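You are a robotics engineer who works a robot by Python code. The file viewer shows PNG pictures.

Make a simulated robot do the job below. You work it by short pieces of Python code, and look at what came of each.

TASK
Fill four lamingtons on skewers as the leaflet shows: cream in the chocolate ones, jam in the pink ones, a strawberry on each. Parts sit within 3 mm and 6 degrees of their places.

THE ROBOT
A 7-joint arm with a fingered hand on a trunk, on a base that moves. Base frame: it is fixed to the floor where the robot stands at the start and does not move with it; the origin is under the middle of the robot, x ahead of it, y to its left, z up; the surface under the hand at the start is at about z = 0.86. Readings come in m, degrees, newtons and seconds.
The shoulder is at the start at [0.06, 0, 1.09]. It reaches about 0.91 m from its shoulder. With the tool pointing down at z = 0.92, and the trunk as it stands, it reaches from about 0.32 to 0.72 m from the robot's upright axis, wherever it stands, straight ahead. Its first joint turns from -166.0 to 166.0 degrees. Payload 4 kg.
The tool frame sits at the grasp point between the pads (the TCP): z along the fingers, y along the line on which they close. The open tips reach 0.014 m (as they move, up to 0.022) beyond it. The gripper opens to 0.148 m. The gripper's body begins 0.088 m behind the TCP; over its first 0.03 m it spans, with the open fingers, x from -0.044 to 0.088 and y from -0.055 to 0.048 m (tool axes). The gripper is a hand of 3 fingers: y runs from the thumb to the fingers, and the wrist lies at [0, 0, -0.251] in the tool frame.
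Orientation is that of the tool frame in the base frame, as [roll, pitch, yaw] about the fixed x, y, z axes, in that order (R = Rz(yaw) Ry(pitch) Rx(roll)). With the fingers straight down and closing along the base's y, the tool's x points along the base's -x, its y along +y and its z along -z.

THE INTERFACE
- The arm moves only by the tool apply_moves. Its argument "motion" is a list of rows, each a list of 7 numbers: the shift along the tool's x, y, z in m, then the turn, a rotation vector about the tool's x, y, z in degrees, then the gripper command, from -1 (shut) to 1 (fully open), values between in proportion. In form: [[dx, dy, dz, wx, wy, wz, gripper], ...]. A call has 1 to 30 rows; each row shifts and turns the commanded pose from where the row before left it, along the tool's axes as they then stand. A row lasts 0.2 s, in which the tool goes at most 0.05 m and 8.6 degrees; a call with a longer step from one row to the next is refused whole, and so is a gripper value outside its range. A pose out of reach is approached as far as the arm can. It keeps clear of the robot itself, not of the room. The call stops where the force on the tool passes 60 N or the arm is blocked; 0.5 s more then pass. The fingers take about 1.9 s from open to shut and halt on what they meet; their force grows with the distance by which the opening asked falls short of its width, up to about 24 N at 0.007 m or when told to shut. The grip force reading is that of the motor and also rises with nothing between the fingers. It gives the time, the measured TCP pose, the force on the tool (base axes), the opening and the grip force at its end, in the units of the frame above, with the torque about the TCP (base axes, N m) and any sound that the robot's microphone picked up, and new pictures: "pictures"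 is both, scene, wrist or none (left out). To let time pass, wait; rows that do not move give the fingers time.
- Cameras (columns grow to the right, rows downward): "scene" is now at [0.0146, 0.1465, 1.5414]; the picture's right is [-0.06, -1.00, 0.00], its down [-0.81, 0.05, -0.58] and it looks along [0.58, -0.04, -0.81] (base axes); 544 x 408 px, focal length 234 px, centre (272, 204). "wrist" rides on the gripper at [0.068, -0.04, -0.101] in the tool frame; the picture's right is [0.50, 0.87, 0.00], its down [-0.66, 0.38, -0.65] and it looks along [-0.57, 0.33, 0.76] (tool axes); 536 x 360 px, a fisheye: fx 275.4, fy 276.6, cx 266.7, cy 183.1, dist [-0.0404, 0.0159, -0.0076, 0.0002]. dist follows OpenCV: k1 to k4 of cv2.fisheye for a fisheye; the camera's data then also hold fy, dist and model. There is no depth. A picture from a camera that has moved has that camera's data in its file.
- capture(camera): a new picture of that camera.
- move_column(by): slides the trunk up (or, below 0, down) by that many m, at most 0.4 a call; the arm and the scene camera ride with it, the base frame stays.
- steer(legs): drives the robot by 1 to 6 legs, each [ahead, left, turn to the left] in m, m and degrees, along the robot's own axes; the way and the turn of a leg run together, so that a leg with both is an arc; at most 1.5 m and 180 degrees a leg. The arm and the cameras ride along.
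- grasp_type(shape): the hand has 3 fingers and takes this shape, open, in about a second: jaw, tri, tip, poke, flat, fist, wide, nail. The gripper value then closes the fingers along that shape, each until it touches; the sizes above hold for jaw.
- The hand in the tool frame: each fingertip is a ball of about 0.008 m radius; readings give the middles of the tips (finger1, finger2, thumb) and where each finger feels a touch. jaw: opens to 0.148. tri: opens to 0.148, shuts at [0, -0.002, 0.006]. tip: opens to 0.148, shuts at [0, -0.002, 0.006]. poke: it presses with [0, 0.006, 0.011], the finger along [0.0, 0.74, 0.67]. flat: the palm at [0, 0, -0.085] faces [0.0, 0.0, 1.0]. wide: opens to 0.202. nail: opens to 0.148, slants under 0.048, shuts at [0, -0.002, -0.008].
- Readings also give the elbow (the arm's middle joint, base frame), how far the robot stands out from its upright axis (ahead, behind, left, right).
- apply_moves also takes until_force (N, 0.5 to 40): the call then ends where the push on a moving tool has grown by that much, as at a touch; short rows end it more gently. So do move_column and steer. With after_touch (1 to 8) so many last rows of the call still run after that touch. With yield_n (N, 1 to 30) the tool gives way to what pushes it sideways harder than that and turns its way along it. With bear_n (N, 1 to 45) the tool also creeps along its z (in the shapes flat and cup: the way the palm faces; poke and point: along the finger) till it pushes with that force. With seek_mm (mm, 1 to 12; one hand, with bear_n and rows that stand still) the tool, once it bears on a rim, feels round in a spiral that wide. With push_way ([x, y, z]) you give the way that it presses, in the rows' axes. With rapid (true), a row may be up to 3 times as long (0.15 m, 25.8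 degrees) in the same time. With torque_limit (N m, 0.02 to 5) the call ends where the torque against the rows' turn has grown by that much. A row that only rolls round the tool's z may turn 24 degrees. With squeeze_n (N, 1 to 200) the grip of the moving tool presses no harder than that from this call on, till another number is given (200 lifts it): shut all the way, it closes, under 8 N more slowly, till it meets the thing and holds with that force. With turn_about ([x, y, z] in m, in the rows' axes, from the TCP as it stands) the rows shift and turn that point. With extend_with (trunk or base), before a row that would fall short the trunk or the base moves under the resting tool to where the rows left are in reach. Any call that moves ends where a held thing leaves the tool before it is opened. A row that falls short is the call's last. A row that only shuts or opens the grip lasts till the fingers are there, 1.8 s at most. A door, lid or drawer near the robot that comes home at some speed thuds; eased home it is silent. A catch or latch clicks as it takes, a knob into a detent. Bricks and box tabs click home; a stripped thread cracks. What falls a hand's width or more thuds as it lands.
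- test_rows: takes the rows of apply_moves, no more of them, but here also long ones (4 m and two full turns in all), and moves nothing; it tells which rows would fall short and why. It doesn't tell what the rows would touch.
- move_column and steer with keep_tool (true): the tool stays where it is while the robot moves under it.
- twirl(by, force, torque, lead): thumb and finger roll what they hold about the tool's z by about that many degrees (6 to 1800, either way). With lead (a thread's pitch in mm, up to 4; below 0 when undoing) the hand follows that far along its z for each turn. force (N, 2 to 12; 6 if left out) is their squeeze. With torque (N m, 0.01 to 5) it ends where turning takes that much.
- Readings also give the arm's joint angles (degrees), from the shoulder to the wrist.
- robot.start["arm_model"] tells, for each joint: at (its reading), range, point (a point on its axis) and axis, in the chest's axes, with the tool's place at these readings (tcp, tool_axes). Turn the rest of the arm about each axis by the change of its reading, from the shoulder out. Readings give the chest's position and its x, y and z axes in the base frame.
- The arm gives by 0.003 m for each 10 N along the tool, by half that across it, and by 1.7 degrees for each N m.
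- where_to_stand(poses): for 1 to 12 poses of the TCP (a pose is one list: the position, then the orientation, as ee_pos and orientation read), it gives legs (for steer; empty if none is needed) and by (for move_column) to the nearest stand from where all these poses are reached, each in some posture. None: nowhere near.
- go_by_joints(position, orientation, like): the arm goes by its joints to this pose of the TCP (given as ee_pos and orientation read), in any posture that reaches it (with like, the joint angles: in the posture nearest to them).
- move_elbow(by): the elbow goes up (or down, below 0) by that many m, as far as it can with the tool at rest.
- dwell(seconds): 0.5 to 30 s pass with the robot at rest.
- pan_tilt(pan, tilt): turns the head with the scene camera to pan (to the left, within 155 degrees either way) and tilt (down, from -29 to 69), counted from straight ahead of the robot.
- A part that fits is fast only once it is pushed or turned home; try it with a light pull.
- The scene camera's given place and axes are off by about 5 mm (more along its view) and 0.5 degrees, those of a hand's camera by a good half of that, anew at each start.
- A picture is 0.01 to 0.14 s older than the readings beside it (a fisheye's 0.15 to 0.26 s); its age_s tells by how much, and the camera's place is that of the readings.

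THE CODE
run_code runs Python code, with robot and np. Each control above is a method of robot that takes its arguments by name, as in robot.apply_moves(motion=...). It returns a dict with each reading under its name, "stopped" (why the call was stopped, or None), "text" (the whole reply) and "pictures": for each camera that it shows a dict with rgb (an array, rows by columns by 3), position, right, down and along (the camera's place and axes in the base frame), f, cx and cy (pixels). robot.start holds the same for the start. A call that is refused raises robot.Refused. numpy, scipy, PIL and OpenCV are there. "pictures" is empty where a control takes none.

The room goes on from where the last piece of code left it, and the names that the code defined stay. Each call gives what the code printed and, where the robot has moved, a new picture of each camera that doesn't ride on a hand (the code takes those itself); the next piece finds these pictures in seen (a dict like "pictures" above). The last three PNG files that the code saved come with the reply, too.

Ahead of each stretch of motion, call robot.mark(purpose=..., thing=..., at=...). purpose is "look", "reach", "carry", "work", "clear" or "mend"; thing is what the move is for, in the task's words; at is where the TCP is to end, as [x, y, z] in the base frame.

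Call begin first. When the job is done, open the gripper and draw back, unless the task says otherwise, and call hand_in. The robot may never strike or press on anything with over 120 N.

Request:
begin()

```text
The code runs in /workdir/runs/start0.
clock: 0.0
ee_pos: [0.3948, -0.0483, 1.0999]
orientation: [-180.0, -0.1, 179.9]
ft_force: [0.2, 0.3, -0.1]
ft_torque: [-0.04, 0.01, -0.01]
grip_width: 0.1482
gripper_force: 0.0
shape: jaw
fingertips: [[0.071, 0.041, 0.0061], [-0.0707, 0.0412, 0.0068], [-0.0003, -0.0818, 0.006]]
joint angles: [-33.0, -3.6, -39.5, 113.0, -2.4, 69.8, -95.6]
elbow: [0.0772, -0.0135, 1.4325]
trunk travel left (down, up): [-0.525, 0.065]
robot x, y, heading: [0.0006, 0.0012, 0.1]
stands out: [0.476, 0.285, 0.328, 0.261]
chest position: [0.0002, -0.0001, 1.0906]
chest axes: [[1.0, 0.0, 0.0], [0.0, 1.0, -0.0001], [0.0, 0.0001, 1.0]]
head pan, tilt: [-3.4, 54.4]
at 0 s; pictures: scene
```

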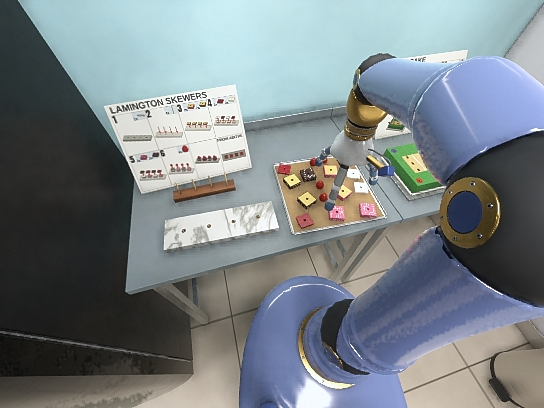

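```python
from PIL import Image
import cv2, json
print(robot.start.keys())
print(robot.start['arm_model'])
print(robot.start['text'])
s=robot.capture(camera='scene'); w=robot.capture(camera='wrist')
print(s.keys()); print(w['text'])
S=s['pictures']['scene']; W=w['pictures']['wrist']
print({k:v for k,v in S.items() if k!='rgb'}); print({k:v for k,v in W.items() if k!='rgb'})
def crop(p,x0,y0,x1,y1,k,name):
    im=Image.fromarray(p['rgb'] if isinstance(p,dict) else p).crop((x0,y0,x1,y1)); im=im.resize((int((x1-x0)*k),int((y1-y0)*k)),Image.BICUBIC); im.save(name)
crop(S,95,75,265,210,7,'a.png'); crop(S,150,140,400,260,5,'b.png'); crop(W,0,0,536,360,2,'c.png')
```

```text
dict_keys(['stopped', 'text', 'clock', 'ee_pos', 'orientation', 'ft_force', 'ft_torque', 'grip_width', 'gripper_force', 'shape', 'fingertips', 'joint angles', 'elbow', 'trunk travel left (down, up)', 'robot x, y, heading', 'stands out', 'chest position', 'chest axes', 'head pan, tilt', 'pictures', 'arm_model'])
{'at': [-33.01, -3.58, -39.5, 112.98, -2.44, 69.79, -95.6], 'range': [[-164.0, 164.0], [-84.0, 118.0], [-147.0, 147.0], [2.0, 147.0], [-164.0, 164.0], [-115.0, 115.0], [-172.0, 172.0]], 'point': [[0.06, -0.0001, -0.1617], [0.06, -0.0001, 0.0002], [0.0547, -0.0035, 0.101], [0.0786, -0.0157, 0.3379], [0.1876, -0.0279, 0.3364], [0.393, -0.0481, 0.2605], [0.393, -0.0481, 0.1905]], 'axis': [[0.0, 0.0001, -1.0], [-0.5448, 0.8386, 0.0], [-0.0523, -0.0341, 0.998], [0.112, 0.9929, 0.0398], [0.934, -0.0915, -0.3453], [0.0975, 0.9952, -0.0001], [0.0001, -0.0001, -1.0]], 'slides': [False, False, False, False, False, False, False], 'tcp': [0.3931, -0.0481, 0.0098], 'tool_axes': [[-1.0, 0.0, -0.0001], [0.0, 1.0, -0.0001], [0.0001, -0.0001, -1.0]]}
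clock: 0.0
ee_pos: [0.3948, -0.0483, 1.0999]
orientation: [-180.0, -0.1, 179.9]
ft_force: [0.2, 0.3, -0.1]
ft_torque: [-0.04, 0.01, -0.01]
grip_width: 0.1482
gripper_force: 0.0
shape: jaw
fingertips: [[0.071, 0.041, 0.0061], [-0.0707, 0.0412, 0.0068], [-0.0003, -0.0818, 0.006]]
joint angles: [-33.0, -3.6, -39.5, 113.0, -2.4, 69.8, -95.6]
elbow: [0.0772, -0.0135, 1.4325]
trunk travel left (down, up): [-0.525, 0.065]
robot x, y, heading: [0.0006, 0.0012, 0.1]
stands out: [0.476, 0.285, 0.328, 0.261]
chest position: [0.0002, -0.0001, 1.0906]
chest axes: [[1.0, 0.0, 0.0], [0.0, 1.0, -0.0001], [0.0, 0.0001, 1.0]]
head pan, tilt: [-3.4, 54.4]
dict_keys(['stopped', 'text', 'taken', 'pictures'])
taken
{'position': array([0.0146, 0.1465, 1.5414]), 'right': array([-6.000e-02, -9.982e-01,  1.000e-04]), 'down': array([-0.8114,  0.0488, -0.5825]), 'along': array([ 0.5814, -0.035 , -0.8129]), 'f': 234.5, 'cx': 272.0, 'cy': 204.0, 'age_s': 0.049}
{'position': array([ 0.3246, -0.0866,  1.2014]), 'right': array([-0.499 ,  0.8666, -0.001 ]), 'down': array([0.6554, 0.3782, 0.6537]), 'along': array([ 0.5669,  0.3255, -0.7567]), 'f': 275.4, 'cx': 266.7, 'cy': 183.1, 'fy': 276.6, 'dist': array([-0.0404,  0.0159, -0.0076,  0.0002]), 'model': 'fisheye', 'age_s': 0.164}
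at 0 s; pictures: a.png, b.png, c.png
```

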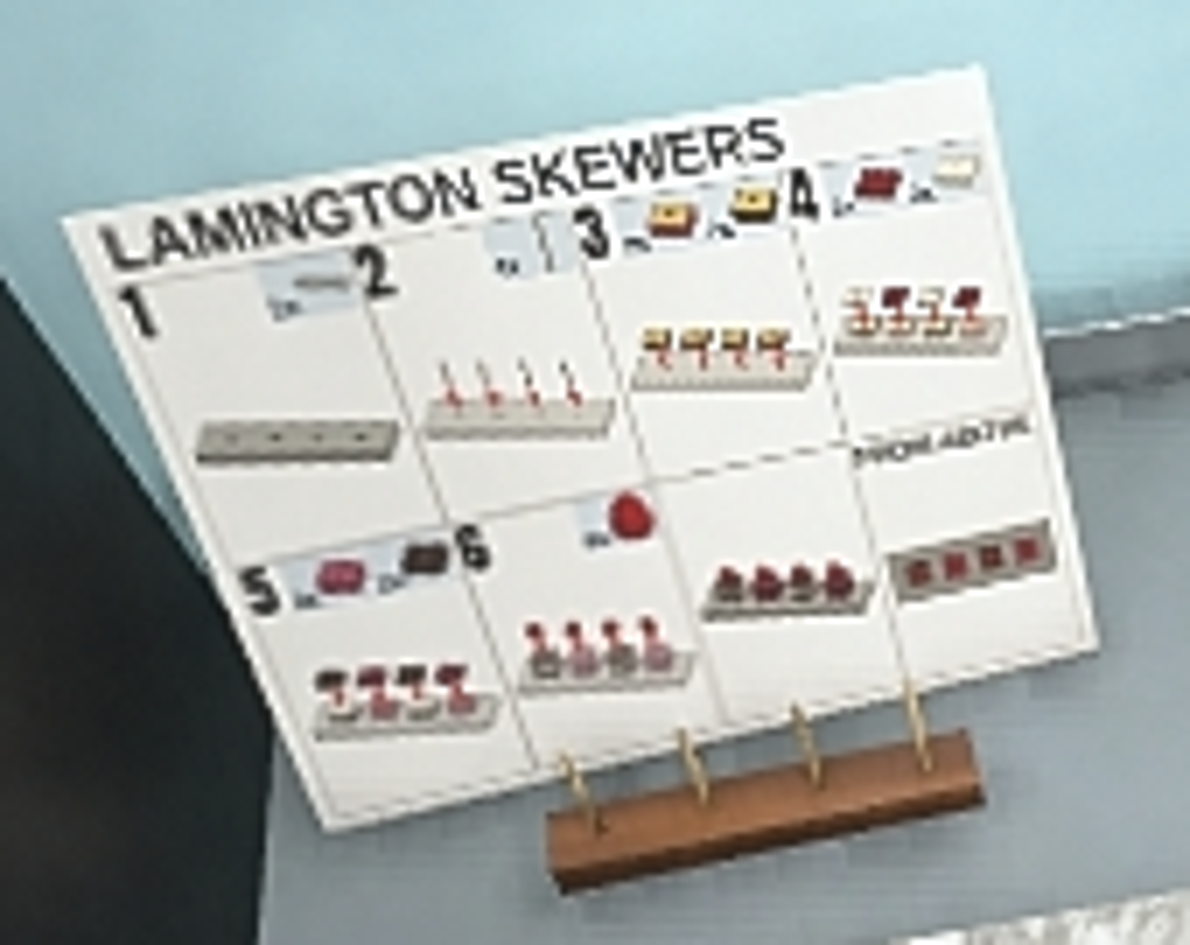

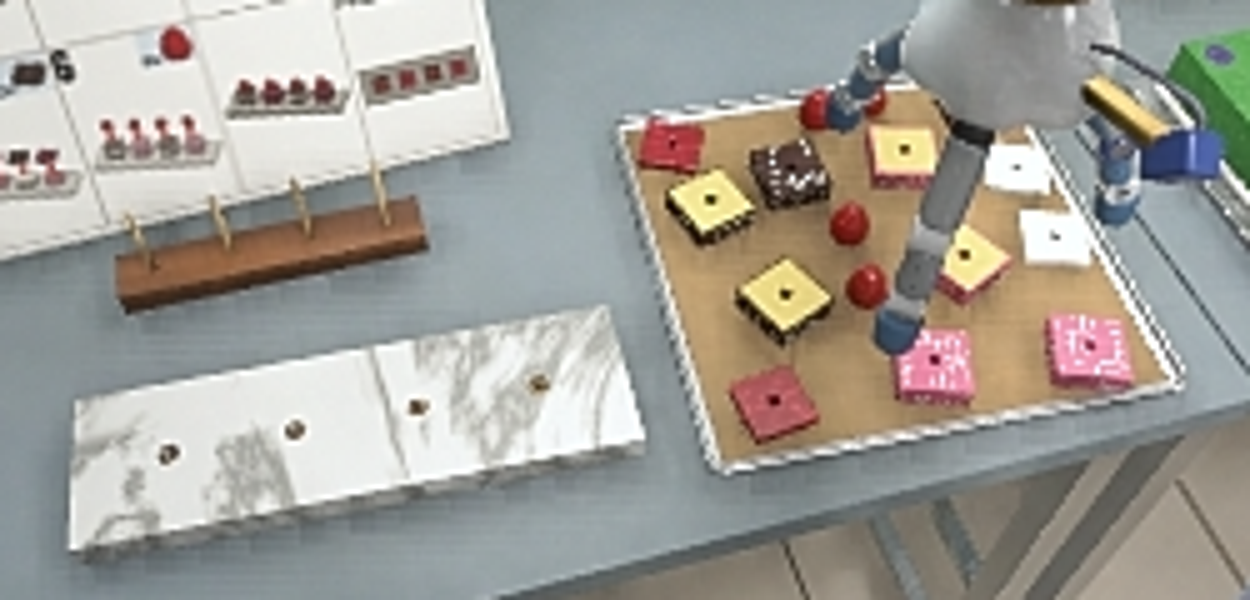

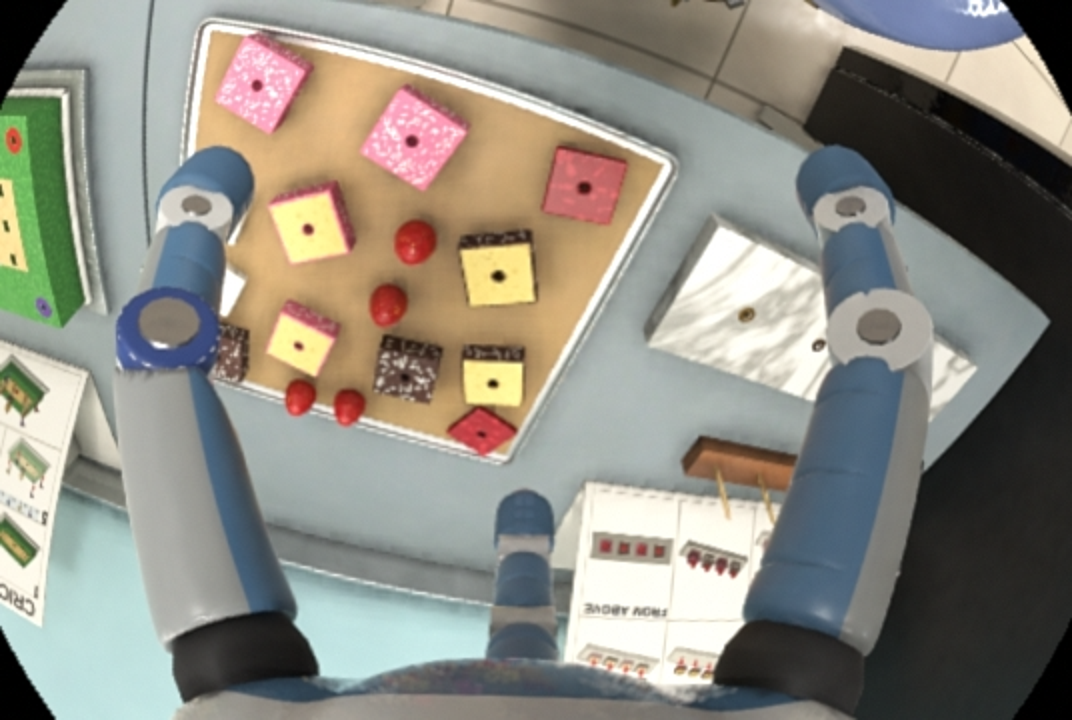

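```python
from scipy.spatial.transform import Rotation as Rot
from PIL import ImageDraw
np.set_printoptions(precision=4,suppress=True,linewidth=160)
def camR(p): 
    M=np.array([p['right'],p['down'],p['along']],float).T
    u,_,vt=np.linalg.svd(M); return u@vt
def proj(p,X):
    X=np.asarray(X,float); c=(X-p['position'])@camR(p)
    if p.get('model')=='fisheye':
        r=np.hypot(c[...,0],c[...,1]); th=np.arctan2(r,c[...,2]); k=p['dist']
        td=th*(1+k[0]*th**2+k[1]*th**4+k[2]*th**6+k[3]*th**8); s=td/np.maximum(r,1e-12)
        return np.stack([p['f']*c[...,0]*s+p['cx'],p['fy']*c[...,1]*s+p['cy']],-1)
    return np.stack([p['f']*c[...,0]/c[...,2]+p['cx'],p['f']*c[...,1]/c[...,2]+p['cy']],-1)
def rayc(p,uv):
    uv=np.asarray(uv,float)
    if p.get('model')=='fisheye':
        x=(uv[...,0]-p['cx'])/p['f']; y=(uv[...,1]-p['cy'])/p['fy']; td=np.hypot(x,y); th=td.copy(); k=p['dist']
        for i in range(12): th=td/(1+k[0]*th**2+k[1]*th**4+k[2]*th**6+k[3]*th**8)
        s=np.sin(th)/np.maximum(td,1e-12); d=np.stack([x*s,y*s,np.cos(th)],-1)
    else:
        d=np.stack([(uv[...,0]-p['cx'])/p['f'],(uv[...,1]-p['cy'])/p['f'],np.ones(uv.shape[:-1])],-1); d/=np.linalg.norm(d,axis=-1,keepdims=True)
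    return d
def ray(p,uv): return rayc(p,uv)@camR(p).T
def onz(p,uv,z):
    d=ray(p,uv); t=(z-p['position'][2])/d[...,2]; return p['position']+d*np.asarray(t)[...,None]
def tri(obs):
    A=np.zeros((3,3));b=np.zeros(3)
    for p,uv in obs:
        d=ray(p,uv);M=np.eye(3)-np.outer(d,d);A+=M;b+=M@p['position']
    X=np.linalg.solve(A,b); return X,[proj(p,X)-np.array(uv) for p,uv in obs]
def topview(p,xr,yr,z,res=0.0005,name=None,grid=0.05):
    xs=np.arange(xr[1],xr[0],-res); ys=np.arange(yr[1],yr[0],-res)
    X,Y=np.meshgrid(xs,ys,indexing='ij'); uv=proj(p,np.stack([X,Y,np.full_like(X,z)],-1)).astype(np.float32)
    im=cv2.remap(p['rgb'],uv[...,0],uv[...,1],cv2.INTER_CUBIC)
    if name:
        I=Image.fromarray(im); d=ImageDraw.Draw(I)
        if grid:
            for x in np.arange(np.ceil(xr[0]/grid)*grid,xr[1],grid):
                r=(xr[1]-x)/res; d.line([(0,r),(12,r)],fill=(0,255,0)); d.text((14,r-5),'%.3f'%x,fill=(0,0,255))
                for y in np.arange(np.ceil(yr[0]/grid)*grid,yr[1],grid):
                    c=(yr[1]-y)/res; d.line([(c-3,r),(c+3,r)],fill=(0,255,0)); d.line([(c,r-3),(c,r+3)],fill=(0,255,0))
            for y in np.arange(np.ceil(yr[0]/grid)*grid,yr[1],grid):
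                c=(yr[1]-y)/res; d.text((c-12,2),'%.3f'%y,fill=(0,0,255))
        I.save(name)
    return im
S0,W0=S,W
topview(S,(0.25,0.75),(-0.3,0.55),0.875,0.0007,'a.png')
topview(W,(0.25,0.75),(-0.3,0.55),0.875,0.0007,'b.png')
crop(np.ascontiguousarray(W['rgb'][::-1,::-1]),536-400,360-345,536-270,360-230,8,'c.png')
```

```text
at 0 s; pictures: a.png, b.png, c.png
```

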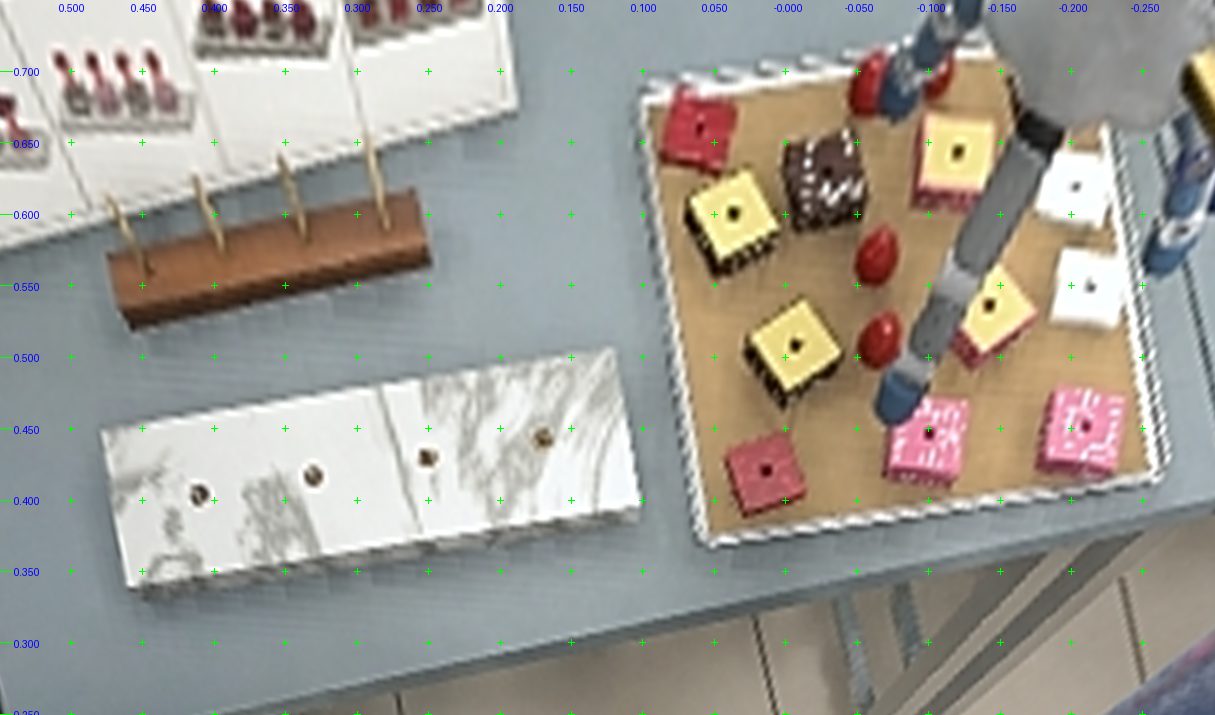

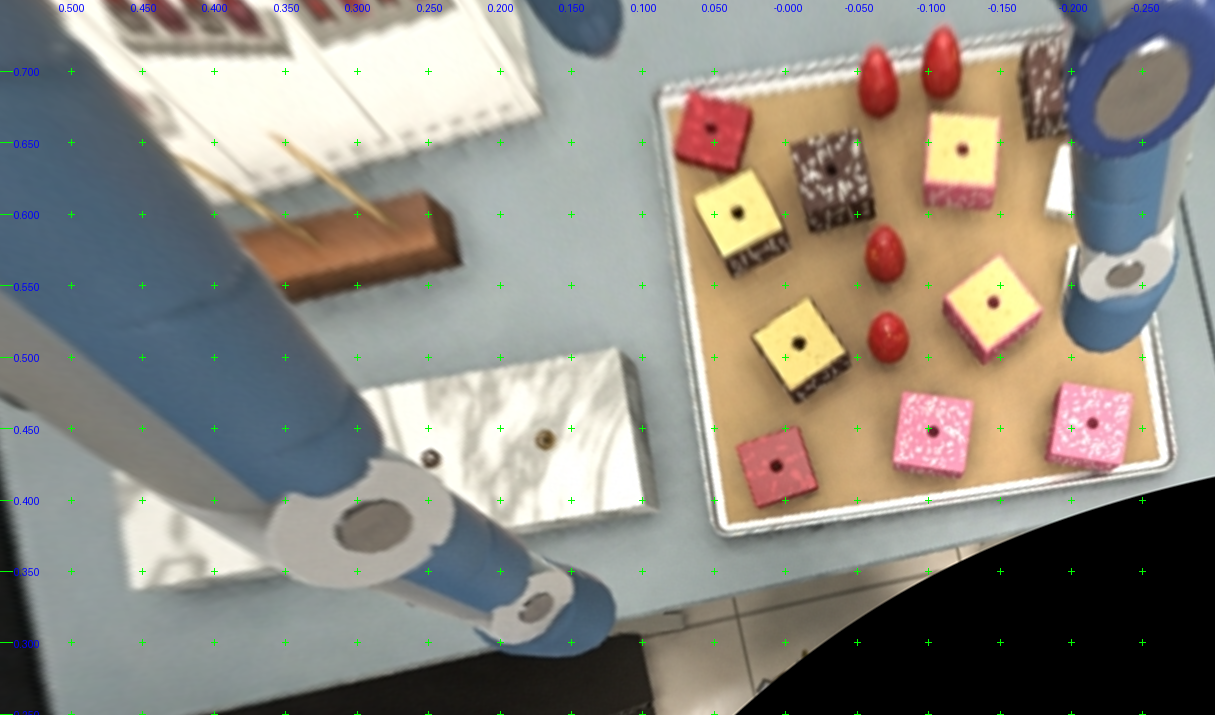

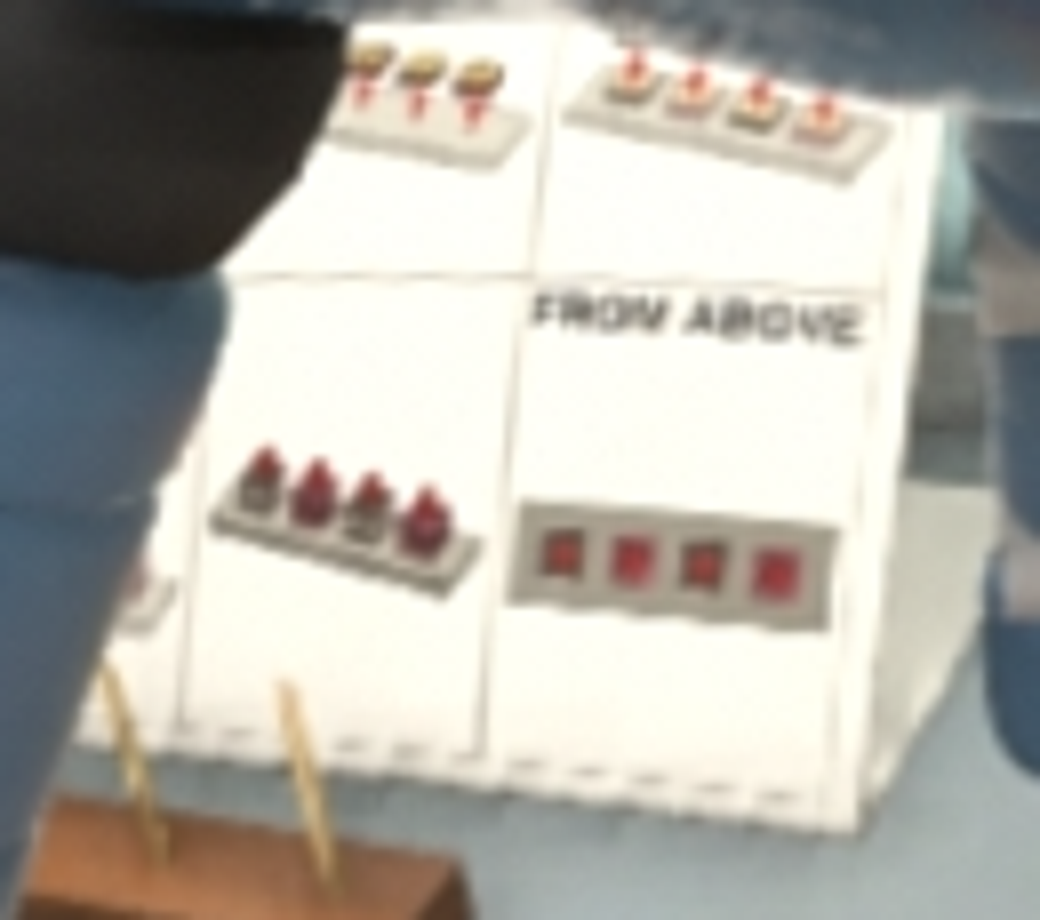

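```python
def sa(x,y): return (95+x/7,75+y/7)
def sb(x,y): return (150+x/5,140+y/5)
def wc(x,y): return (x/2-0.5,y/2-0.5)
def wf(x,y): return (536-(136+x/8)-0.5,360-(15+y/8)-0.5)
P={'sk4top':(sa(912,685),wf(285,683)),'sk4base':(sa(927,768),wf(328,888)),'sk3top':(sa(796,708),wf(107,668)),'sk3base':(sa(816,783),wf(163,862)),
'h4':(sb(540,383),wc(746,314)),'h3':(sb(419,407),wc(819,345)),
'jamA':(sb(774,400),wc(584,188)),'jamB':(sb(672,145),wc(482,434)),'cbA':(sb(786,293),wc(498,276)),'cbB':(sb(711,199),wc(493,383)),
'ptA':(sb(935,359),wc(412,141)),'ptB':(sb(1090,345),wc(257,86)),'pbA':(sb(965,254),wc(308,229)),'pbB':(sb(904,149),wc(298,346)),'ctA':(sb(790,165),wc(405,377)),
'st1':(sb(867,286),wc(415,241)),'st2':(sb(849,223),wc(388,304))}
for k,(a,b) in P.items():
    X,r=tri([(S0,a),(W0,b)]); print(k,X,np.round(r,1).ravel())
for x,y in [(168,453),(295,429),(419,407),(540,383)]: print(onz(S0,sb(x,y),0.878))
for x,y in [(597,828),(705,800),(816,783),(927,768)]: print(onz(S0,sa(x,y),0.885))
for p in [[0.555,0.445,0.94],[0.555,0.445,1.02],[0.68,-0.19,0.875],[0.69,-0.11,0.88]]:
    r=robot.where_to_stand(poses=[p+[180,0,180]]); print(r['text'])
r=robot.where_to_stand(poses=[[0.555,0.445,0.94,180,0,180],[0.555,0.445,1.05,180,0,180],[0.68,-0.19,0.875,180,0,180],[0.68,-0.19,1.0,180,0,180],[0.42,0.01,0.87,180,0,180]]); print(r)
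crop(S0,200,230,480,408,4,'a.png')
```

```text
sk4top [0.5936 0.2763 0.9352] [-0.  -0.2  0.2 -0.4]
sk4base [0.5919 0.2783 0.8735] [-0.  -0.3  0.2 -0.5]
sk3top [0.5836 0.3338 0.932 ] [-0.  -0.1  0.  -0.1]
sk3base [0.5855 0.337  0.8693] [ 0.   0.3 -0.2  0.6]
h4 [0.4423 0.168  0.8742] [ 0.   0.  -0.   0.1]
h3 [0.4285 0.2488 0.8745] [-0.  -0.1  0.  -0.1]
jamA [0.4278 0.0101 0.8616] [-0.1 -0.1 -0.  -0.3]
jamB [0.6702 0.0574 0.8628] [ 0.  -0.3  0.3 -0.6]
cbA [ 0.5106 -0.0091  0.8719] [-0.1 -0.2  0.1 -0.6]
cbB [0.6024 0.0343 0.8718] [-0.  -0.1  0.1 -0.3]
ptA [ 0.4496 -0.1037  0.869 ] [-0.1 -0.1 -0.1 -0.5]
ptB [ 0.4613 -0.2207  0.8578] [0.2 0.  0.3 0.3]
pbA [ 0.5422 -0.1472  0.8671] [-0.1 -0.3  0.  -0.8]
pbB [ 0.6502 -0.1246  0.868 ] [ 0.  -0.4  0.5 -0.9]
ctA [ 0.6351 -0.0312  0.8699] [ 0.  -0.1  0.1 -0.2]
st1 [ 0.5198 -0.0714  0.8619] [ 0.  0. -0.  0.]
st2 [ 0.5799 -0.069   0.8619] [ 0.   0.  -0.   0.1]
[0.401  0.4083 0.878 ]
[0.4141 0.3284 0.878 ]
[0.4261 0.2482 0.878 ]
[0.4401 0.1679 0.878 ]
[0.5505 0.4413 0.885 ]
[0.5657 0.3889 0.885 ]
[0.5738 0.3328 0.885 ]
[0.5805 0.2758 0.885 ]
legs: [[0.075, 0.15, 0.0], [0.0, 0.0, 15.0]]
by: 0.0
legs: [[0.075, 0.15, 0.0], [0.0, 0.0, 15.0]]
by: 0.0
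legs: [[0.15, -0.225, 0.0]]
by: 0.0
legs: [[0.15, -0.225, 0.0]]
by: 0.0
{'stopped': None, 'text': 'legs: [[0.3, 0.15, 0.0], [0.0, 0.0, 15.0]]\nby: -0.2', 'legs': [[0.3, 0.15, 0.0], [0.0, 0.0, 15.0]], 'by': -0.2, 'pictures': {}}
at 0 s; pictures: scene, a.png
```

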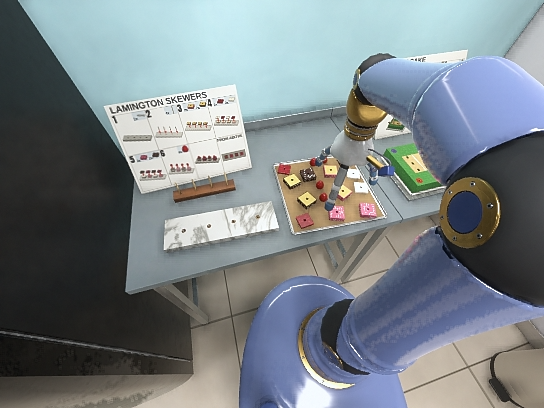

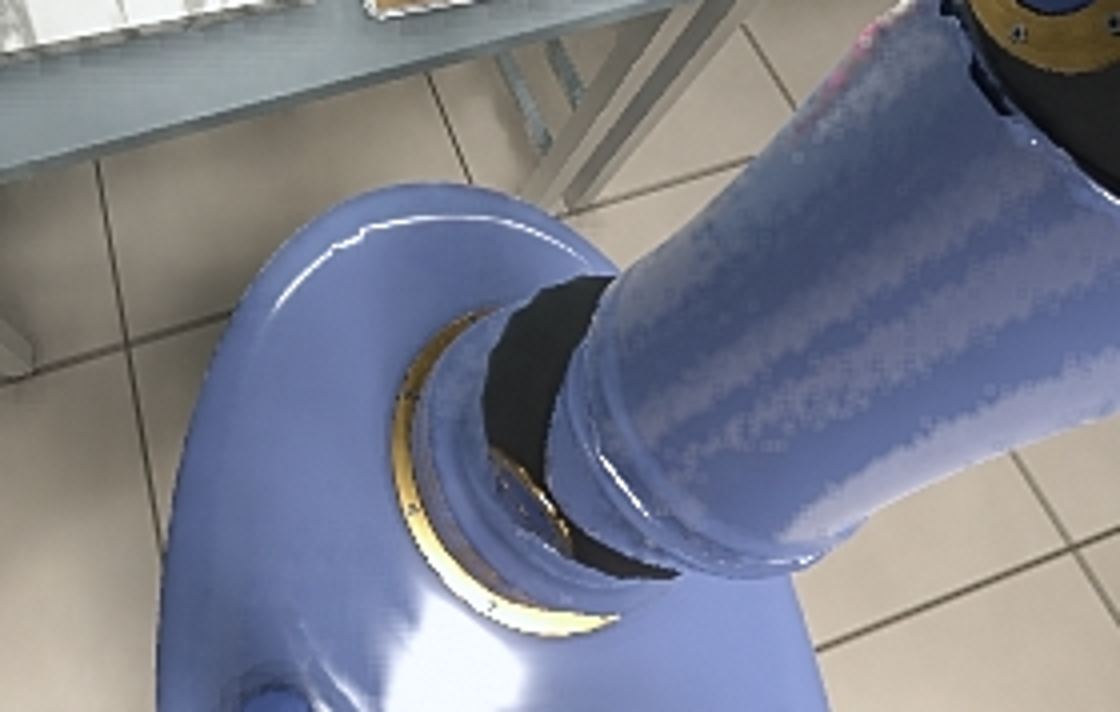

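```python
st=robot.start
def Rof(o): return Rot.from_euler('xyz',o,degrees=True).as_matrix()
def Rdown(yaw): return Rof([180,0,180+yaw])   # yaw=0: start orientation
def cur(): return np.array(st['ee_pos']),Rof(st['orientation'])
def row(p0,R0,p1,R1,g): return list(map(float,R0.T@(np.array(p1)-p0)))+list(map(float,Rot.from_matrix(R0.T@R1).as_rotvec(degrees=True)))+[float(g)]
p0,R0=cur()
for ang in [0,38,-20]:
  for z in [0.865,0.94,1.0]:
    last=None
    for r in np.arange(0.58,0.70,0.01):
        p=[0.06+r*np.cos(np.radians(ang)),r*np.sin(np.radians(ang)),z]
        t=robot.test_rows(motion=[row(p0,R0,p,Rdown(0),1)])
        if last is None: pass
        if 'short' in t['text'] and 'no row' not in t['text'].lower(): break
        last=r
    print(ang,z,last,t['text'][:300])
print(t)
```

```text
0 0.865 0.66 would fall short: row 1 (row 1: the arm is stretched; short by 0.007 m and 0.0 degrees; no clear posture reaches the last pose from here; it does with the base 0.1 m ahead and 0.0 to the left; it does with the tool turned by [0.0, -15.0, 0.0] degrees about the base axes; with extend_with the robot l
0 0.94 0.66 would fall short: row 1 (row 1: the arm is stretched; short by 0.014 m and 0.0 degrees; no clear posture reaches the last pose from here; it does with the base 0.1 m ahead and 0.0 to the left; it does with the tool turned by [0.0, -15.0, 0.0] degrees about the base axes; with extend_with the robot l
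0 1.0 0.65 would fall short: row 1 (row 1: the arm is stretched; short by 0.014 m and 0.0 degrees; no clear posture reaches the last pose from here; it does with the base 0.1 m ahead and 0.0 to the left; it does with the tool turned by [0.0, -15.0, 0.0] degrees about the base axes; with extend_with the robot l
38 0.865 0.66 would fall short: row 1 (row 1: the arm is stretched; short by 0.005 m and 0.0 degrees; no clear posture reaches the last pose from here; it does with the base 0.1 m ahead and 0.0 to the left; it does with the tool turned by [11.0, -11.0, 0.0] degrees about the base axes; with extend_with the robot 
38 0.94 0.66 would fall short: row 1 (row 1: the arm is stretched; short by 0.013 m and 0.0 degrees; no clear posture reaches the last pose from here; it does with the base 0.1 m ahead and 0.0 to the left; it does with the tool turned by [11.0, -11.0, 0.0] degrees about the base axes; with extend_with the robot 
38 1.0 0.64 would fall short: row 1 (row 1: the arm is stretched; short by 0.004 m and 0.0 degrees; the last pose is in reach with the trunk moved by 0.05 m; with extend_with the robot looks for a place from which the rows are in reach)
fingertips at the last pose, as now bent (base frame): [[0.499, 0.442, 0.99
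-20 0.865 0.66 would fall short: row 1 (row 1: the arm is stretched; short by 0.007 m and 0.0 degrees; no clear posture reaches the last pose from here; it does with the base 0.1 m ahead and 0.0 to the left; it does with the tool turned by [0.0, -15.0, 0.0] degrees about the base axes; with extend_with the robot l
-20 0.94 0.66 would fall short: row 1 (row 1: the arm is stretched; short by 0.014 m and 0.0 degrees; no clear posture reaches the last pose from here; it does with the base 0.1 m ahead and 0.0 to the left; it does with the tool turned by [0.0, -15.0, 0.0] degrees about the base axes; with extend_with the robot l
-20 1.0 0.65 would fall short: row 1 (row 1: the arm is stretched; short by 0.015 m and 0.0 degrees; no clear posture reaches the last pose from here; it does with the base 0.1 m ahead and 0.0 to the left; it does with the tool turned by [0.0, -15.0, 0.0] degrees about the base axes; with extend_with the robot l
{'stopped': None, 'text': 'would fall short: row 1 (row 1: the arm is stretched; short by 0.015 m and 0.0 degrees; no clear posture reaches the last pose from here; it does with the base 0.1 m ahead and 0.0 to the left; it does with the tool turned by [0.0, -15.0, 0.0] degrees about the base axes; with extend_with the robot looks for a place from which the rows are in reach)\nfingertips at the last pose, as now bent (base frame): [[0.608, -0.184, 0.994], [0.75, -0.184, 0.994], [0.679, -0.307, 0.994]]', 'would fall short': 'row 1 (row 1: the arm is stretched; short by 0.015 m and 0.0 degrees; no clear posture reaches the last pose from here; it does with the base 0.1 m ahead and 0.0 to the left; it does with the tool turned by [0.0, -15.0, 0.0] degrees about the base axes; with extend_with the robot looks for a place from which the rows are in reach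)', 'fingertips at the last pose, as now bent (base frame)': [[0.608, -0.184, 0.994], [0.75, -0.184, 0.994], [0.679, -0.307, 0.994]], 'pictures': {}}
at 0 s; pictures: scene
```

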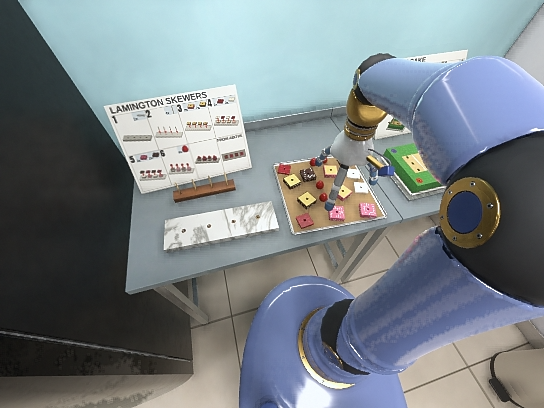

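```python
LOG=[]
def rec(r,tag=''):
    global st
    st=r; LOG.append(dict(tag=tag,**{k:v for k,v in r.items() if k not in('pictures','text')}))
def brief(r=None):
    r=r or st
    print('t',r['clock'],'pos',r['ee_pos'],'ori',r['orientation'],'F',r['ft_force'],'w',r['grip_width'],'gf',r['gripper_force'],'stop',r['stopped'])
    ex={k:v for k,v in r.items() if k not in robot.start or k=='fingertips'}
    print('   ',ex)
robot.mark(purpose='reach',thing='skewer',at=[0.593,0.277,0.93])
r=robot.steer(legs=[[0.05,0.035,0]]); rec(r,'steer'); print(r['text'])
S1=robot.capture(camera='scene')['pictures']['scene']; W1=robot.capture(camera='wrist')['pictures']['wrist']
print({k:v for k,v in S1.items() if k!='rgb'}); print({k:v for k,v in W1.items() if k!='rgb'})
topview(S1,(0.25,0.75),(-0.3,0.55),0.875,0.0007,'a.png')
topview(W1,(0.25,0.75),(-0.3,0.55),0.875,0.0007,'b.png')
crop(S1,95,75,285,230,6,'c.png')
```

```text
clock: 1.4
ee_pos: [0.4422, -0.0133, 1.0992]
orientation: [-180.0, -0.1, 179.9]
ft_force: [-0.3, -0.7, 0.0]
ft_torque: [-0.03, 0.0, 0.02]
grip_width: 0.1482
gripper_force: 0.0
shape: jaw
fingertips: [[0.071, 0.041, 0.0061], [-0.0707, 0.0412, 0.0068], [-0.0003, -0.0818, 0.006]]
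joint angles: [-33.0, -3.6, -39.5, 113.0, -2.4, 69.8, -95.6]
elbow: [0.1268, 0.0175, 1.4316]
trunk travel left (down, up): [-0.525, 0.065]
robot x, y, heading: [0.0516, 0.0344, 0.1]
stands out: [0.476, 0.327, 0.328, 0.294]
chest position: [0.0504, 0.0348, 1.0887]
chest axes: [[1.0, 0.0, 0.0002], [0.0, 1.0, 0.0], [-0.0002, 0.0, 1.0]]
head pan, tilt: [-3.4, 54.4]
{'position': array([0.0641, 0.1814, 1.5414]), 'right': array([-0.06  , -0.9982,  0.    ]), 'down': array([-0.8113,  0.0488, -0.5826]), 'along': array([ 0.5816, -0.0349, -0.8127]), 'f': 234.5, 'cx': 272.0, 'cy': 204.0, 'age_s': 0.046}
{'position': array([ 0.373 , -0.0521,  1.2005]), 'right': array([-0.4998,  0.8661,  0.0011]), 'down': array([0.6568, 0.3782, 0.6524]), 'along': array([ 0.5647,  0.3267, -0.7579]), 'f': 275.4, 'cx': 266.7, 'cy': 183.1, 'fy': 276.6, 'dist': array([-0.0404,  0.0159, -0.0076,  0.0002]), 'model': 'fisheye', 'age_s': 0.161}
at 1 s; pictures: scene, a.png, b.png, c.png
```

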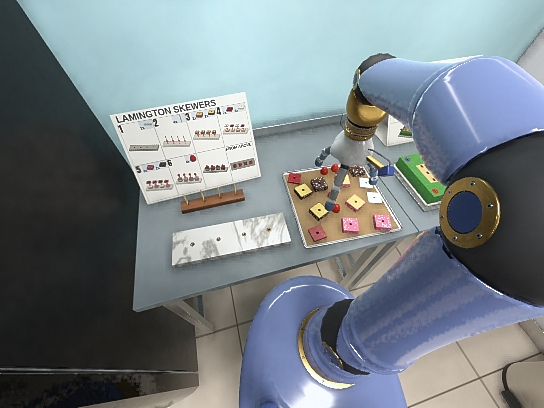

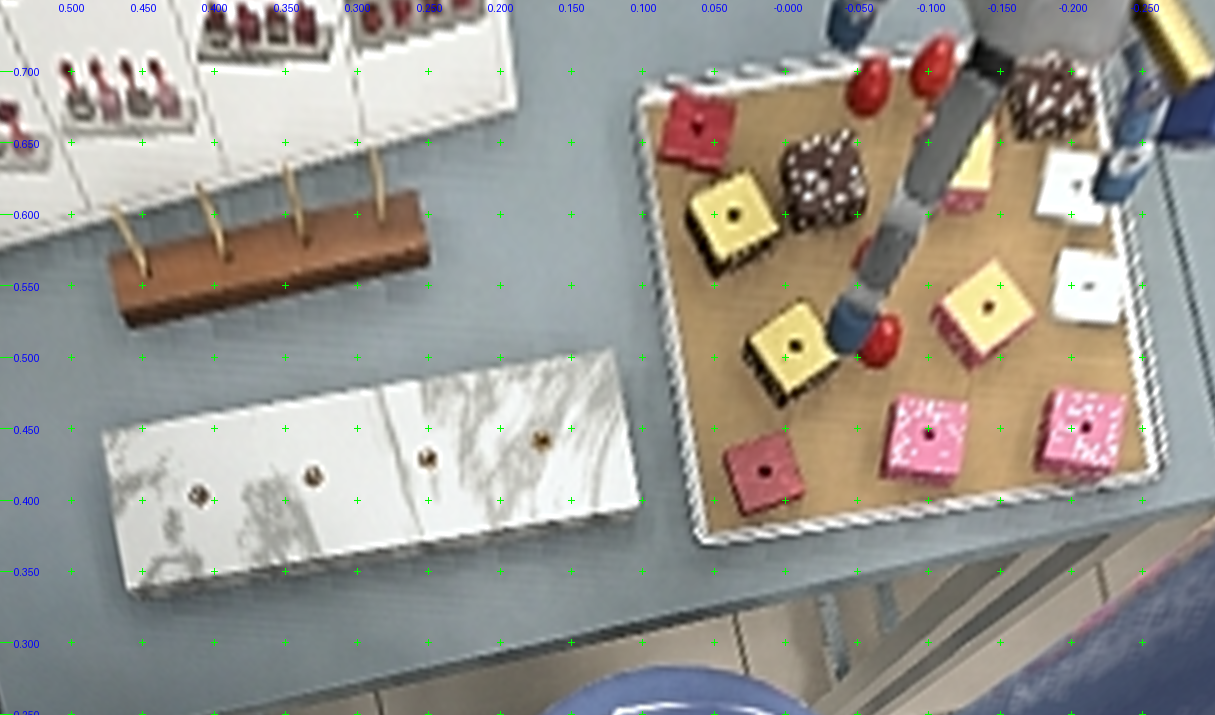

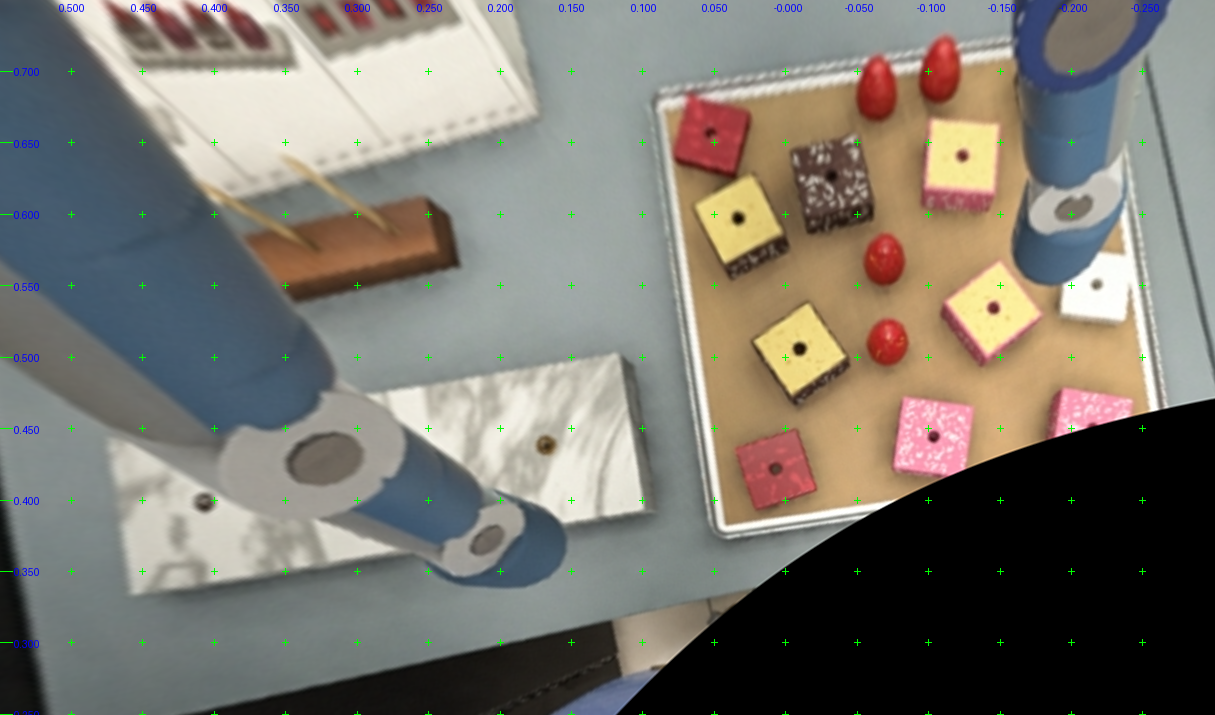

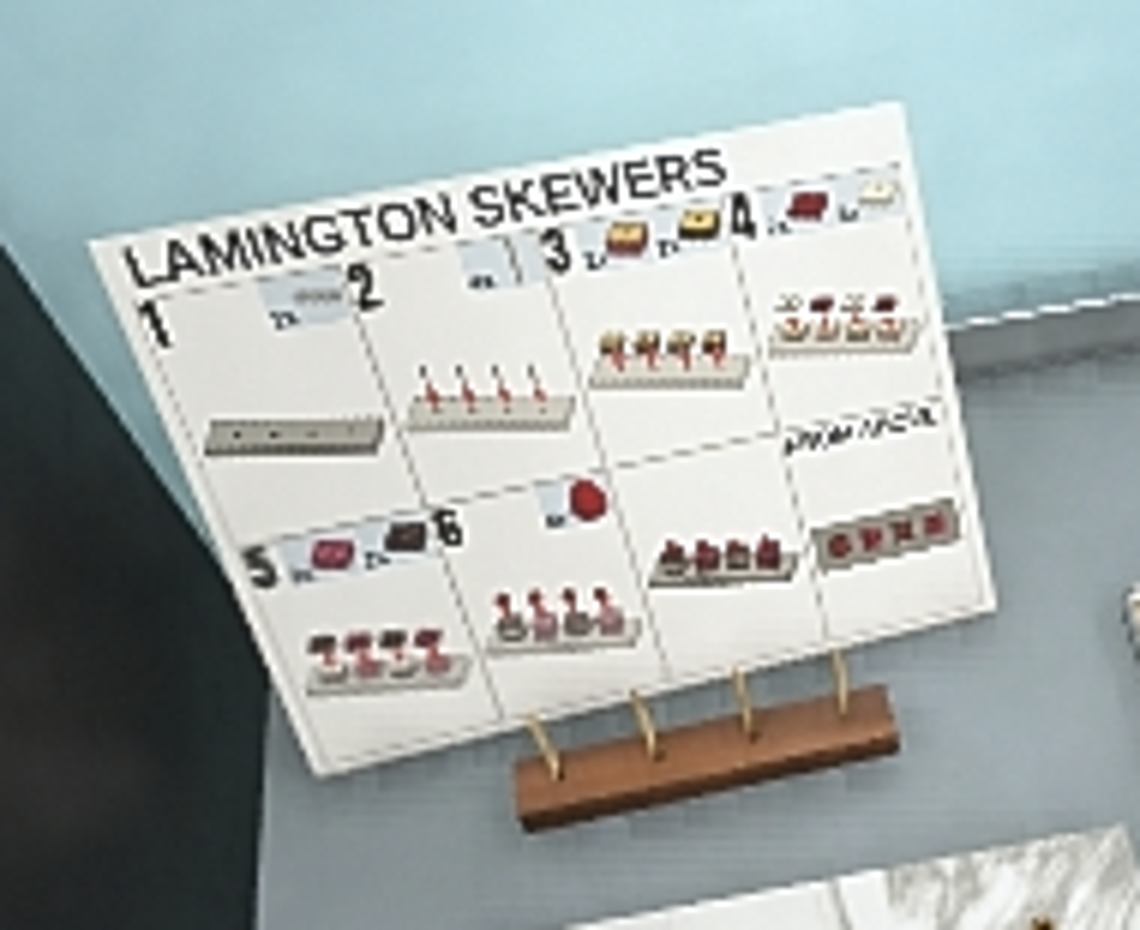

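```python
def sc(x,y): return (95+x/6,75+y/6)
BR=onz(S1,sc(997,608),0.856); BL=onz(S1,sc(317,777),0.856); e=(BR-BL)/np.linalg.norm(BR-BL)
for B,uv in [(BR,sc(902,101)),(BL,sc(88,241))]:
    d=ray(S1,uv); t=((B-S1['position'])@e)/(d@e); print(B,S1['position']+t*d)
# arm model FK
AM=robot.start['arm_model']
def FK(q):
    R=np.eye(3); t=np.zeros(3)
    for i in range(7):
        a=np.array(AM['axis'][i]); a/=np.linalg.norm(a); pt=np.array(AM['point'][i])
        Ri=Rot.from_rotvec(a*np.radians(q[i]-AM['at'][i])).as_matrix(); ti=pt-Ri@pt
        t=R@ti+t; R=R@Ri
    return R@np.array(AM['tcp'])+t, R@np.array(AM['tool_axes']).T
print(FK(st['joint angles']))
CH=np.array([0.0502,0.0349,1.09])
# commanded pose, kept by dead reckoning
C={'p':np.array(AM['tcp'])+CH,'R':Rot.from_matrix(np.array(AM['tool_axes']).T).as_matrix(),'g':1.0}
def gv(w): return float(np.clip(2*w/0.148-1,-1,1))
def plan(wps,vmax=0.04,wmax=7.5,ease=True):
    # wps: list of (pos, R or None, g or None); flowing path through the waypoints
    p,R,g=C['p'].copy(),C['R'].copy(),C['g']; rows=[]
    for wp in wps:
        p1=np.array(wp[0],float); R1=R if wp[1] is None else wp[1]; g1=g if wp[2] is None else wp[2]
        v=wp[3] if len(wp)>3 else vmax
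        rv=Rot.from_matrix(R.T@R1).as_rotvec(); n=int(max(1,np.ceil(np.linalg.norm(p1-p)/v-1e-6),np.ceil(np.degrees(np.linalg.norm(rv))/wmax)))
        pa,Ra=p,R
        for i in range(1,n+1):
            pb=p+(p1-p)*i/n; Rb=R@Rot.from_rotvec(rv*i/n).as_matrix()
            rows.append(row(pa,Ra,pb,Rb,g1)); pa,Ra=pb,Rb
        p,R,g=p1,R1,g1
    return rows,p,R,g
def go(wps,tag='',hold=0,**kw):
    pk={k:kw.pop(k) for k in ['vmax','wmax'] if k in kw}
    rows,p,R,g=plan(wps,**pk); rows+= [[0,0,0,0,0,0,g]]*hold
    r=robot.apply_moves(motion=rows,**kw); C.update(p=p,R=R,g=g); rec(r,tag); LOG[-1]['cmd']=(p.copy(),R.copy())
    show(); return r
def fk():
    p,R=FK(st['joint angles']); return p+CH+[0,0,-0.525-st['trunk travel left (down, up)'][0]],R
def show():
    p,R=fk()
    print('t',st['clock'],'cmd',C['p'],'ee',st['ee_pos'],'fk',p,'ori',st['orientation'],'F',st['ft_force'],'w',st['grip_width'],'gf',st['gripper_force'],'trunk',st['trunk travel left (down, up)'][0])
    ex={k:v for k,v in st.items() if k not in robot.start or (k=='stopped' and v)}
    if ex: print('   ',ex)
V={}
def snap(name):
    p=robot.capture(camera='wrist')['pictures']['wrist']; p=dict(p); p['st']={k:v for k,v in st.items() if k!='pictures'}; p['cmd']=(C['p'].copy(),C['R'].copy()); p['fk']=fk(); V[name]=p
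    return p
rows,_,_,_=plan([([0.52,0.16,1.04],Rdown(5),gv(0.06)),([0.585,0.27,0.985],Rdown(9.5),gv(0.04))])
print(robot.test_rows(motion=rows)['text'])
```

```text
[0.6906 0.1864 0.856 ] [0.8323 0.2249 1.1212]
[0.5791 0.5971 0.856 ] [0.7309 0.6383 1.1171]
(array([ 0.3929, -0.048 ,  0.0098]), array([[-1.    ,  0.0004, -0.0001],
       [ 0.0004,  1.    ,  0.0008],
       [ 0.0001,  0.0008, -1.    ]]))
every row is in reach
fingertips at the last pose, as now bent (base frame): [[0.508, 0.299, 0.978], [0.648, 0.322, 0.978], [0.598, 0.189, 0.979]]
at 1 s; pictures: scene
```

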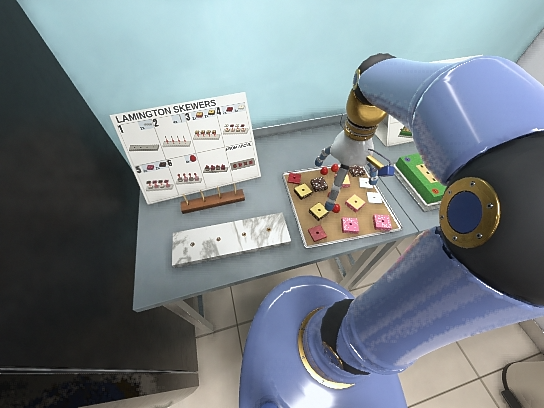

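```python
snap('v1')
robot.mark(purpose='reach',thing='skewer',at=[0.593,0.277,0.925])
go([([0.50,0.15,1.04],Rdown(5),gv(0.05))])
p=snap('v2'); crop(p,0,0,536,360,2,'a.png'); print(st['fingertips'],p['position'])
go([([0.588,0.272,0.975],Rdown(9.5),gv(0.035))])
p=snap('v3'); crop(p,0,0,536,360,2,'b.png'); print(st['text'],p['position'])
```

```text
t 2.9 cmd [0.5  0.15 1.04] ee [0.4995, 0.1497, 1.0363] fk [0.4999 0.1484 1.0369] ori [180.0, -0.2, -174.8] F [-0.4, -0.5, -0.3] w 0.0771 gf 0.1 trunk -0.525
    {"joints allow a turn about the tool's z of": [310.0, -90.0]}
[[0.0371, 0.021, 0.0056], [-0.0366, 0.0208, 0.0065], [-0.0003, -0.0506, 0.0061]] [0.4337 0.103  1.1389]
t 4.6 cmd [0.588 0.272 0.975] ee [0.5867, 0.2721, 0.9731] fk [0.587  0.2711 0.9724] ori [179.9, -0.4, -170.8] F [-0.9, -0.6, 0.6] w 0.0343 gf 0.0 trunk -0.525
    {"joints allow a turn about the tool's z of": [280.0, -130.0]}
clock: 4.6
ee_pos: [0.5867, 0.2721, 0.9731]
orientation: [179.9, -0.4, -170.8]
ft_force: [-0.9, -0.6, 0.6]
ft_torque: [0.0, 0.03, -0.01]
grip_width: 0.0343
gripper_force: 0.0
shape: jaw
fingertips: [[0.0206, 0.012, 0.0058], [-0.0218, 0.0118, 0.0059], [0.0, -0.0246, 0.005]]
joint angles: [-40.7, 38.3, -22.3, 80.7, 15.2, 64.4, -83.1]
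elbow: [0.2955, 0.1764, 1.3378]
joints allow a turn about the tool's z of: [280.0, -130.0]
trunk travel left (down, up): [-0.525, 0.065]
robot x, y, heading: [0.0514, 0.0343, 0.1]
stands out: [0.594, 0.327, 0.328, 0.294]
chest position: [0.0502, 0.0346, 1.0891]
chest axes: [[1.0, 0.0, 0.0001], [0.0, 1.0, 0.0001], [-0.0001, -0.0001, 1.0]]
head pan, tilt: [-3.4, 54.4] [0.5257 0.2221 1.0757]
at 5 s; pictures: scene, a.png, b.png
```

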